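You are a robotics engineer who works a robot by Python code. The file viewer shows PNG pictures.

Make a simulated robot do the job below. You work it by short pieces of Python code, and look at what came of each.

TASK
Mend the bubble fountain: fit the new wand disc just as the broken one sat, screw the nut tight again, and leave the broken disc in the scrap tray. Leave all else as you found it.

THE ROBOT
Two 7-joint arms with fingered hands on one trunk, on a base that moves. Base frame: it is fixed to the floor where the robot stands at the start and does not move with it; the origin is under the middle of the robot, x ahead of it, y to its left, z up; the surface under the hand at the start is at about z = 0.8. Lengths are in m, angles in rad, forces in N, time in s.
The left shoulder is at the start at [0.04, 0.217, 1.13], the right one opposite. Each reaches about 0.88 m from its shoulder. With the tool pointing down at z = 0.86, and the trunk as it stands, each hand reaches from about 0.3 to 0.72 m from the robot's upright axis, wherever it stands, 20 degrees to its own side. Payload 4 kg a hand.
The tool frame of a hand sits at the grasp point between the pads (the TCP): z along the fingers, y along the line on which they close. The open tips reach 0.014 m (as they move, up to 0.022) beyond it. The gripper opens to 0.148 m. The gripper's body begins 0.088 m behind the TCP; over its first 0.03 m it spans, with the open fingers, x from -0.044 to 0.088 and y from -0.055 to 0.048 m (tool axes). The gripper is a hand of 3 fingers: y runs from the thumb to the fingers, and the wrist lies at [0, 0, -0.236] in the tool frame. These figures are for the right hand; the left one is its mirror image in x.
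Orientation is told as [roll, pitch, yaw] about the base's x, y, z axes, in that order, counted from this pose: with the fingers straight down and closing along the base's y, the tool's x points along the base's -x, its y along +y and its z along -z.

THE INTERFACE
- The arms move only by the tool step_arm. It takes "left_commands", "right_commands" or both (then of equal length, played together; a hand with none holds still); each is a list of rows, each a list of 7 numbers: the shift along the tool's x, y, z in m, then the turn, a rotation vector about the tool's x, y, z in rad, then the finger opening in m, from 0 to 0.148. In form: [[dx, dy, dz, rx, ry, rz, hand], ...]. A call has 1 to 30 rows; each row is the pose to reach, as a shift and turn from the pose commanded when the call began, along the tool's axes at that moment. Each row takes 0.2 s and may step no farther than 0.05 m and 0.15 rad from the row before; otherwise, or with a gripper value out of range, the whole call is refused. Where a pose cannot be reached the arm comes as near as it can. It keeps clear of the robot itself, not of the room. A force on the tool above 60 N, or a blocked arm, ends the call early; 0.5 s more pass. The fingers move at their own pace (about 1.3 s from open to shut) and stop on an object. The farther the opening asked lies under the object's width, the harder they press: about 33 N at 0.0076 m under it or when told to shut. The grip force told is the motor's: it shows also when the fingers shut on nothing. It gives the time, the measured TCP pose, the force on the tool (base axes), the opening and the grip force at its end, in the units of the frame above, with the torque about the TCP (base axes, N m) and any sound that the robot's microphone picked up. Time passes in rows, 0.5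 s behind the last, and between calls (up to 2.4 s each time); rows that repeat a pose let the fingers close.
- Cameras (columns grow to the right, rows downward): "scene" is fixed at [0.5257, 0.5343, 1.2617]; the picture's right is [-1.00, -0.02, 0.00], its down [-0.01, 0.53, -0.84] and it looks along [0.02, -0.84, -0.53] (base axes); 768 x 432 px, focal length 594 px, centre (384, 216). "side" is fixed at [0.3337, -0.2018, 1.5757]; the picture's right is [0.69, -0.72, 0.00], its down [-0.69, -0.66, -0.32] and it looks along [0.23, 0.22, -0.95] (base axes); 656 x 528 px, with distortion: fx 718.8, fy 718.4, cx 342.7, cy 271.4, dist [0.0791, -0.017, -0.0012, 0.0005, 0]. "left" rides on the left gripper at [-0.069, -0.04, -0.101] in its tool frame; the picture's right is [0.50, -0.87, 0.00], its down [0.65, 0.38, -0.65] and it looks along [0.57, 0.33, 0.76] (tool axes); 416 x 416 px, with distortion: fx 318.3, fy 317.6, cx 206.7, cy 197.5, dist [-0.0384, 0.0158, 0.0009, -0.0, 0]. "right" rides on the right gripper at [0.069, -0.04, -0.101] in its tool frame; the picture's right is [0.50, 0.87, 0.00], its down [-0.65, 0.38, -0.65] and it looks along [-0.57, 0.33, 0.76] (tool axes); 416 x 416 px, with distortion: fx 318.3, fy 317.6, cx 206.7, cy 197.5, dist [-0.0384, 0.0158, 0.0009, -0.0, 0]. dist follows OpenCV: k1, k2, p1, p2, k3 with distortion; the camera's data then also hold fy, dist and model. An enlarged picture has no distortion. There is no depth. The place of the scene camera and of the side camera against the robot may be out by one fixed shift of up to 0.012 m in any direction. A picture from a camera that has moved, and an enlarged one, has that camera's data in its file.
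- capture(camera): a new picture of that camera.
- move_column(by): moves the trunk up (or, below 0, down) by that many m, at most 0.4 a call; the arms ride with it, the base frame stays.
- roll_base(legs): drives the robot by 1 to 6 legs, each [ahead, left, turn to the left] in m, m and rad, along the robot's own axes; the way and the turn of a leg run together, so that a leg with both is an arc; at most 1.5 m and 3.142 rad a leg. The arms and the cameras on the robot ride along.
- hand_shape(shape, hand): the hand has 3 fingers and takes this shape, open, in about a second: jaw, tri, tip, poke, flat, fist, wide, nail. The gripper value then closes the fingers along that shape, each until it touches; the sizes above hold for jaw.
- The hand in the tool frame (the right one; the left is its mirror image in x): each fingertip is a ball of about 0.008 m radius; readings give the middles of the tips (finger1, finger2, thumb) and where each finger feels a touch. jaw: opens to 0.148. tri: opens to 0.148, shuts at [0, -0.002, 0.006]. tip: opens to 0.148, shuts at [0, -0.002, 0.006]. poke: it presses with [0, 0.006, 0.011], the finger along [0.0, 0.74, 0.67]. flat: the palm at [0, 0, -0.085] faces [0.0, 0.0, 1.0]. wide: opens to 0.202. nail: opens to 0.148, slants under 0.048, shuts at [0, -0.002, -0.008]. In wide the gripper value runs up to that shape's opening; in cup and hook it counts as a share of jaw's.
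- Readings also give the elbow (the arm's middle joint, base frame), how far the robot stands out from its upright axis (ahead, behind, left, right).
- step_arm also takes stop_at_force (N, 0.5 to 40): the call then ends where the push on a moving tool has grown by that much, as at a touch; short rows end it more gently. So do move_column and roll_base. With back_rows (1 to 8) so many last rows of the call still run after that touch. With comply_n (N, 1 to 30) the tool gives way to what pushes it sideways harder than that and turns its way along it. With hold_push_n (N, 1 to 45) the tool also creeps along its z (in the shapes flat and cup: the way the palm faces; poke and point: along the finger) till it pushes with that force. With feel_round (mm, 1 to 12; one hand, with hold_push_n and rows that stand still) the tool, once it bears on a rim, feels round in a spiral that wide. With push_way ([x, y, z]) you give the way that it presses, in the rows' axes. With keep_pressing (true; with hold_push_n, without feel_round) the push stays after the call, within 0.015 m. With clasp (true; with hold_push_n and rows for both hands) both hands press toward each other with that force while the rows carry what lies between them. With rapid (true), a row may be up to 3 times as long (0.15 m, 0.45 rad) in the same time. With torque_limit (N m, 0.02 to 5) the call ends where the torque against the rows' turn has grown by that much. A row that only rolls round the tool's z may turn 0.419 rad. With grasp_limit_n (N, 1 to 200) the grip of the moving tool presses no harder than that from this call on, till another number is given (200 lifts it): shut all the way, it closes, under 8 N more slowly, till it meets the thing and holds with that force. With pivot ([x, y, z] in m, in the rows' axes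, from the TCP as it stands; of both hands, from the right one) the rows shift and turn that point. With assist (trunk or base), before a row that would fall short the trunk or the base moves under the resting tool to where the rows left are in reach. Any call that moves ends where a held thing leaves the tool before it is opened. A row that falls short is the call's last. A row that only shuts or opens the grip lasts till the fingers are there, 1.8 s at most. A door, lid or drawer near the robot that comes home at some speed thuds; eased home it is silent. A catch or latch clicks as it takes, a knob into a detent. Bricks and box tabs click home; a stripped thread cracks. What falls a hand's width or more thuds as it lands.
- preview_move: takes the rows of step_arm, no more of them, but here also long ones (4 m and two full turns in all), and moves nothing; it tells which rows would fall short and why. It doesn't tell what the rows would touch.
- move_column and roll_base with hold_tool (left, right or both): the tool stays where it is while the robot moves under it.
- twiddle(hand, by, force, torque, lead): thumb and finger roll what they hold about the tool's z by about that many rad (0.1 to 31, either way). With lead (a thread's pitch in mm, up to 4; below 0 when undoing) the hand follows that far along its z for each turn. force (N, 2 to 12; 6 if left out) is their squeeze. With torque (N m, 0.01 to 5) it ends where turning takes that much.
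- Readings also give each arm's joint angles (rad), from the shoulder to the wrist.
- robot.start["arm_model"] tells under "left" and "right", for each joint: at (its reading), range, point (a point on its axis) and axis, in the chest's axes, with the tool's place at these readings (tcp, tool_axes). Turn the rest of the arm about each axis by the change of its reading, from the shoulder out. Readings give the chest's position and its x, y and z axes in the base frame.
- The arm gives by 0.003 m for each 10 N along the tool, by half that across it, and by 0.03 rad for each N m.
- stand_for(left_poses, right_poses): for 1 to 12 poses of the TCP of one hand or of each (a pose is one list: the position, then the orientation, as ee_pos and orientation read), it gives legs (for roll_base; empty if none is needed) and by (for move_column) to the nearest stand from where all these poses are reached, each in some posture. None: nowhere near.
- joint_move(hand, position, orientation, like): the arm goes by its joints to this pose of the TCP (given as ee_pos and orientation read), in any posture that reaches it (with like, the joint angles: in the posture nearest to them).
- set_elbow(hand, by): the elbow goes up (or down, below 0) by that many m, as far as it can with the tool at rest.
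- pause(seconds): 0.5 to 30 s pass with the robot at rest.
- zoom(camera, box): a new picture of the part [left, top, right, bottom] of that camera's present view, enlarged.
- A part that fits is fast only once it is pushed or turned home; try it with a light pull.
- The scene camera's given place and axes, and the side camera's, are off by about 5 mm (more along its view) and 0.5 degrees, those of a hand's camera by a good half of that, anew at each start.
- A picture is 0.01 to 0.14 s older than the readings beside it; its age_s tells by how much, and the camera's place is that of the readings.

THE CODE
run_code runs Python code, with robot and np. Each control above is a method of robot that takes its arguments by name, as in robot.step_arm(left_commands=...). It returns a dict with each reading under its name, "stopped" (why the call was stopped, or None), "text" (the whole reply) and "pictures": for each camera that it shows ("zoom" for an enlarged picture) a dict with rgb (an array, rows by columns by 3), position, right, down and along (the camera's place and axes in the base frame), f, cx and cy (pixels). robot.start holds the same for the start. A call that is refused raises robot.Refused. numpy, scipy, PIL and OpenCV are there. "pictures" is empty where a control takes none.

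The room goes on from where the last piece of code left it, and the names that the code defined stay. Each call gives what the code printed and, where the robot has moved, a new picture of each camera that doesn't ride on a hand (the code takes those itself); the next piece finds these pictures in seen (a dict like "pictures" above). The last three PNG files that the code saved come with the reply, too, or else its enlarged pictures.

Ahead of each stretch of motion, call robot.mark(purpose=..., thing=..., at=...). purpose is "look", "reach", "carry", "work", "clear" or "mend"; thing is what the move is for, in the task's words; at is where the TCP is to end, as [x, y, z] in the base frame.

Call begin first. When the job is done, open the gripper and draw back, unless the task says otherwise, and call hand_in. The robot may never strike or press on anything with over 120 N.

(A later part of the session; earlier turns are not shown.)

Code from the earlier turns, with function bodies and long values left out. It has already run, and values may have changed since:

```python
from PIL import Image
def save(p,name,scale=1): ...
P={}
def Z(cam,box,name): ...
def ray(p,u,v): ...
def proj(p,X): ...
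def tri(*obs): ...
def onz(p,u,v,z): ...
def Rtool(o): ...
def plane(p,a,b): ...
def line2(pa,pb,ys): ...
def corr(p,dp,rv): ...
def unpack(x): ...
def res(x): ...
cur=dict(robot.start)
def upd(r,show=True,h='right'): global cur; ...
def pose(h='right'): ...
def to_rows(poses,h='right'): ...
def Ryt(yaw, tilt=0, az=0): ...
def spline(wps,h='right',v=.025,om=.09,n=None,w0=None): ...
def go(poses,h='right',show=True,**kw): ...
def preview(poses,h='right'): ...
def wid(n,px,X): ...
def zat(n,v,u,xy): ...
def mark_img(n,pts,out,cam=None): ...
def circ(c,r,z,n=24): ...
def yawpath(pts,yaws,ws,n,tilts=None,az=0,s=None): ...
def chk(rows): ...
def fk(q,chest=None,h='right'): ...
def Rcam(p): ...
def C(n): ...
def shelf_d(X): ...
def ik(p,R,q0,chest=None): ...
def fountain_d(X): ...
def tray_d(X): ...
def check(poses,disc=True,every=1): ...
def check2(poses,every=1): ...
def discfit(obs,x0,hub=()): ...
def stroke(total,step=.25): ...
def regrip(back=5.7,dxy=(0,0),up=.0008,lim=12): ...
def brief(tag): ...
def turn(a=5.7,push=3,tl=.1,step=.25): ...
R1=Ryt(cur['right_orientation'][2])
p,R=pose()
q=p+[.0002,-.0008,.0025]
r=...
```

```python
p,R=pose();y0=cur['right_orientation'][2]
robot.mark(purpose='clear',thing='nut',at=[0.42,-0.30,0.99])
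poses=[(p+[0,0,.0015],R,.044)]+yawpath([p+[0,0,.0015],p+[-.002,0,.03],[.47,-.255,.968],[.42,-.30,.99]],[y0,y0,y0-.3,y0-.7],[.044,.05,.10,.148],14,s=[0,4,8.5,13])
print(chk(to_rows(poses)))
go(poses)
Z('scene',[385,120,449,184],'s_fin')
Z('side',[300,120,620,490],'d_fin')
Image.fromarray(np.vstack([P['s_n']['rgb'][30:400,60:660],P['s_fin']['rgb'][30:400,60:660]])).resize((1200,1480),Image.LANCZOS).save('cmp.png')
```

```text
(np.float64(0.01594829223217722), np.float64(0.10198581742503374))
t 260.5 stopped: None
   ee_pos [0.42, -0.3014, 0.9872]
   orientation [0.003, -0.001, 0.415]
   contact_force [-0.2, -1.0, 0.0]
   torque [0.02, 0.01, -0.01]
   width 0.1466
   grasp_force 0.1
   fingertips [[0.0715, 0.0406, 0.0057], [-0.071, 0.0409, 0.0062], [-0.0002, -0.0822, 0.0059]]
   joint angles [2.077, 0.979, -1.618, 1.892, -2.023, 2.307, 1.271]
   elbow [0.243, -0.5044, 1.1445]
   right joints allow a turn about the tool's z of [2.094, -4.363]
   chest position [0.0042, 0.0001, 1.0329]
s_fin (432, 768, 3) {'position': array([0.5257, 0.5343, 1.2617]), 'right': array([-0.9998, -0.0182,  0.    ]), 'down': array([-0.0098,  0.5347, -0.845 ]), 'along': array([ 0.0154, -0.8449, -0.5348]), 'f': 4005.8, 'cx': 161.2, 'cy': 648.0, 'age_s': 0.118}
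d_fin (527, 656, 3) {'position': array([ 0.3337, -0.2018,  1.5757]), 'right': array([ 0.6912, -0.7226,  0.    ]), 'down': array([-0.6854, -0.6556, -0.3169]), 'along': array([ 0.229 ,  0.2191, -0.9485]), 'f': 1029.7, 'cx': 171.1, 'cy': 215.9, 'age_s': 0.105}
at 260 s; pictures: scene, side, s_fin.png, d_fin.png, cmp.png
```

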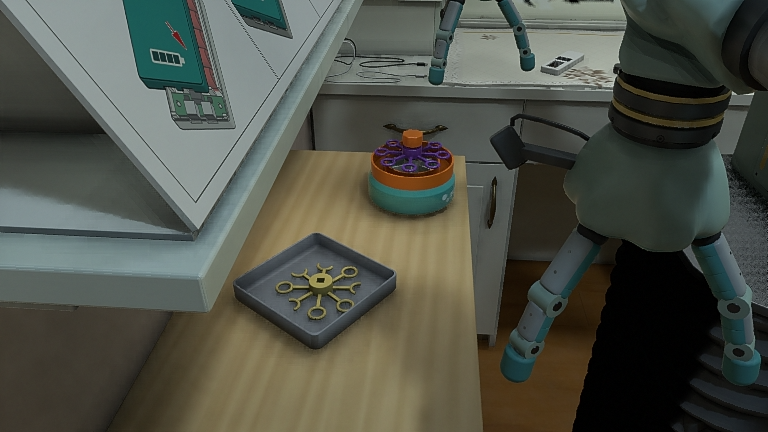

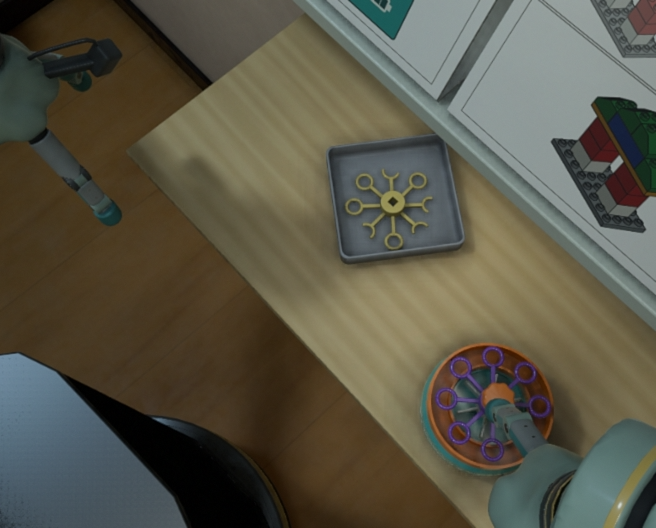

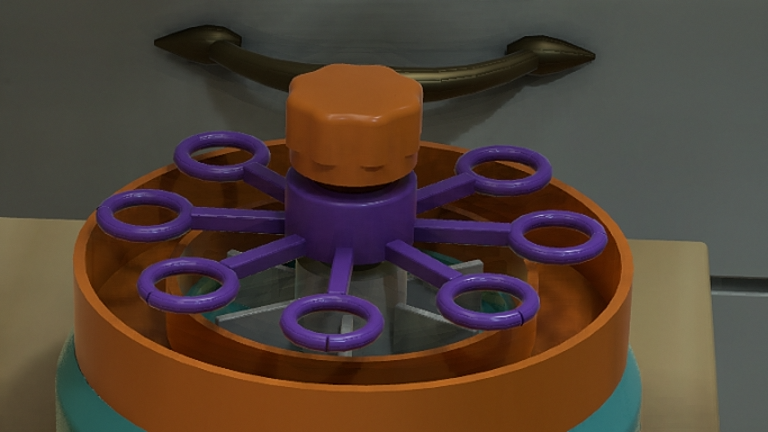

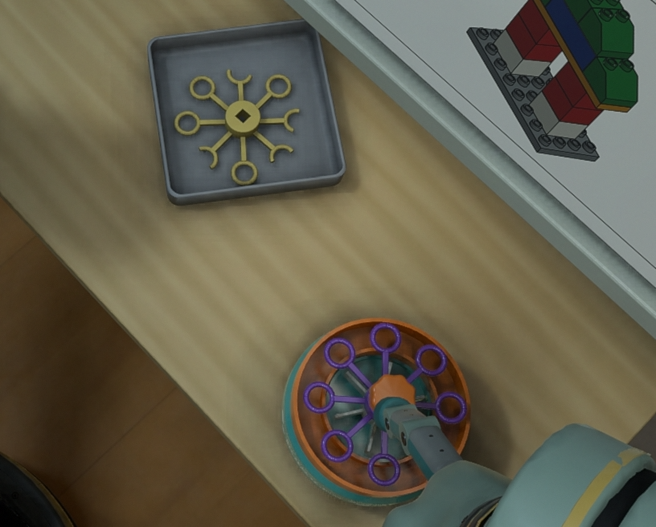

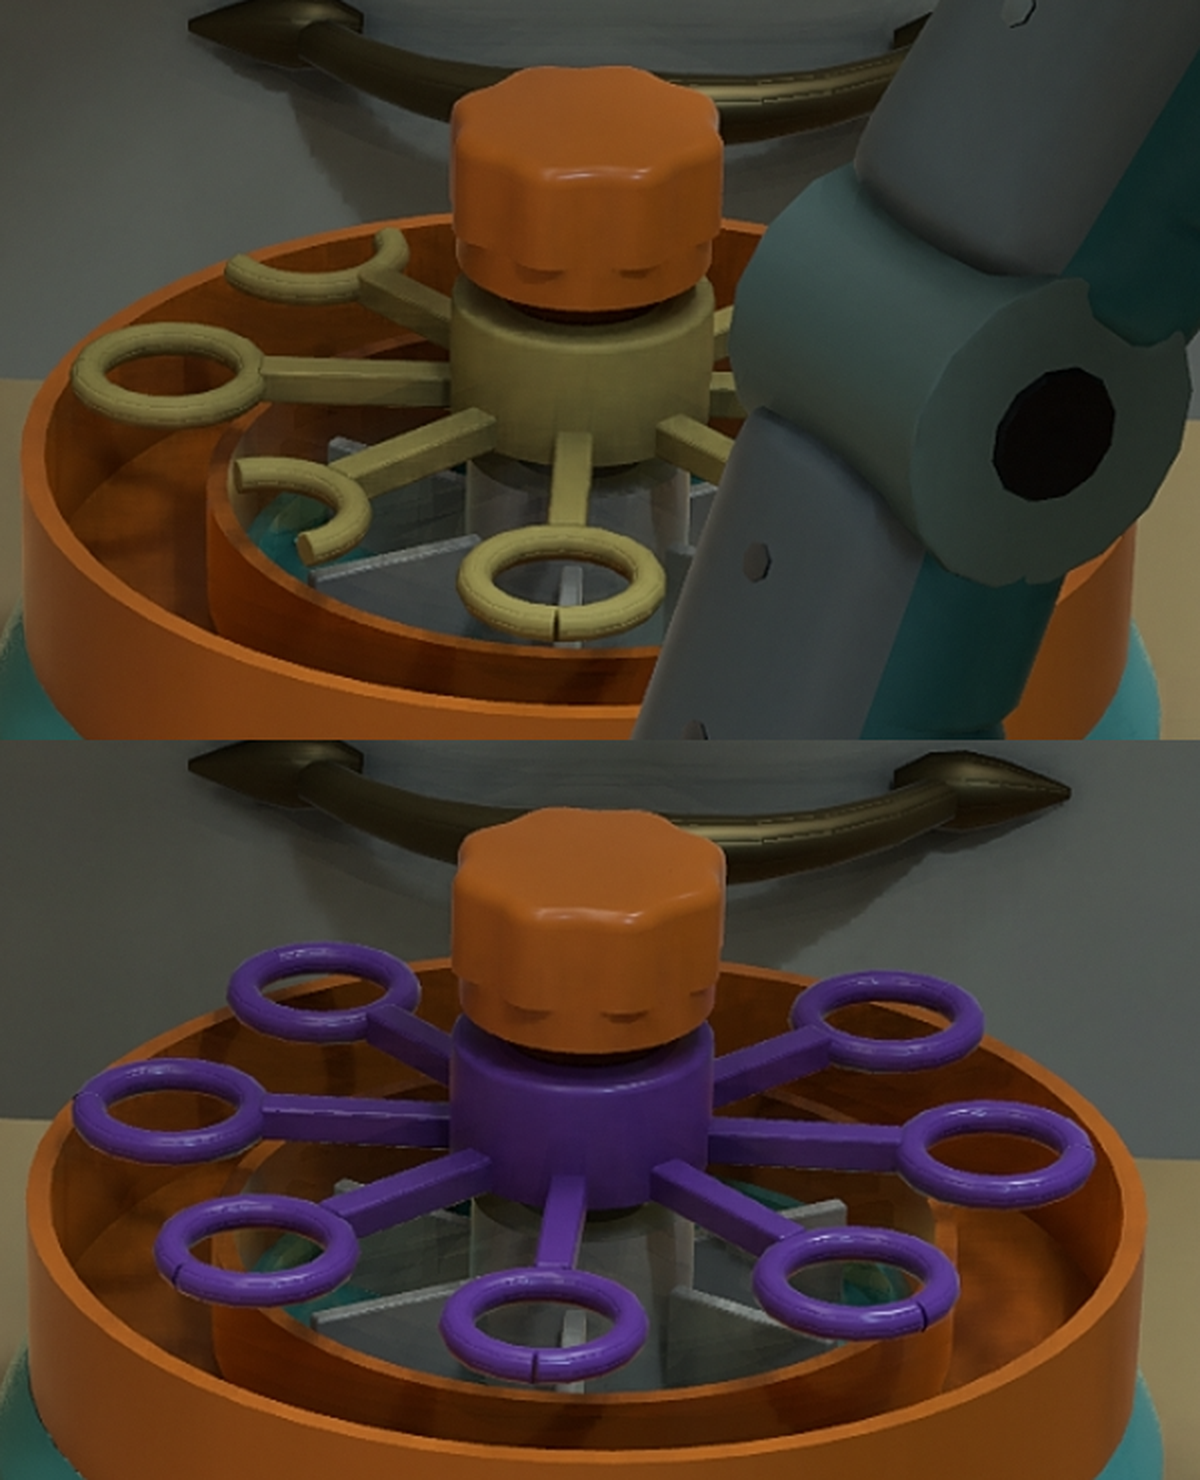

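Request:
hand_in()

```text
Handed in.
```

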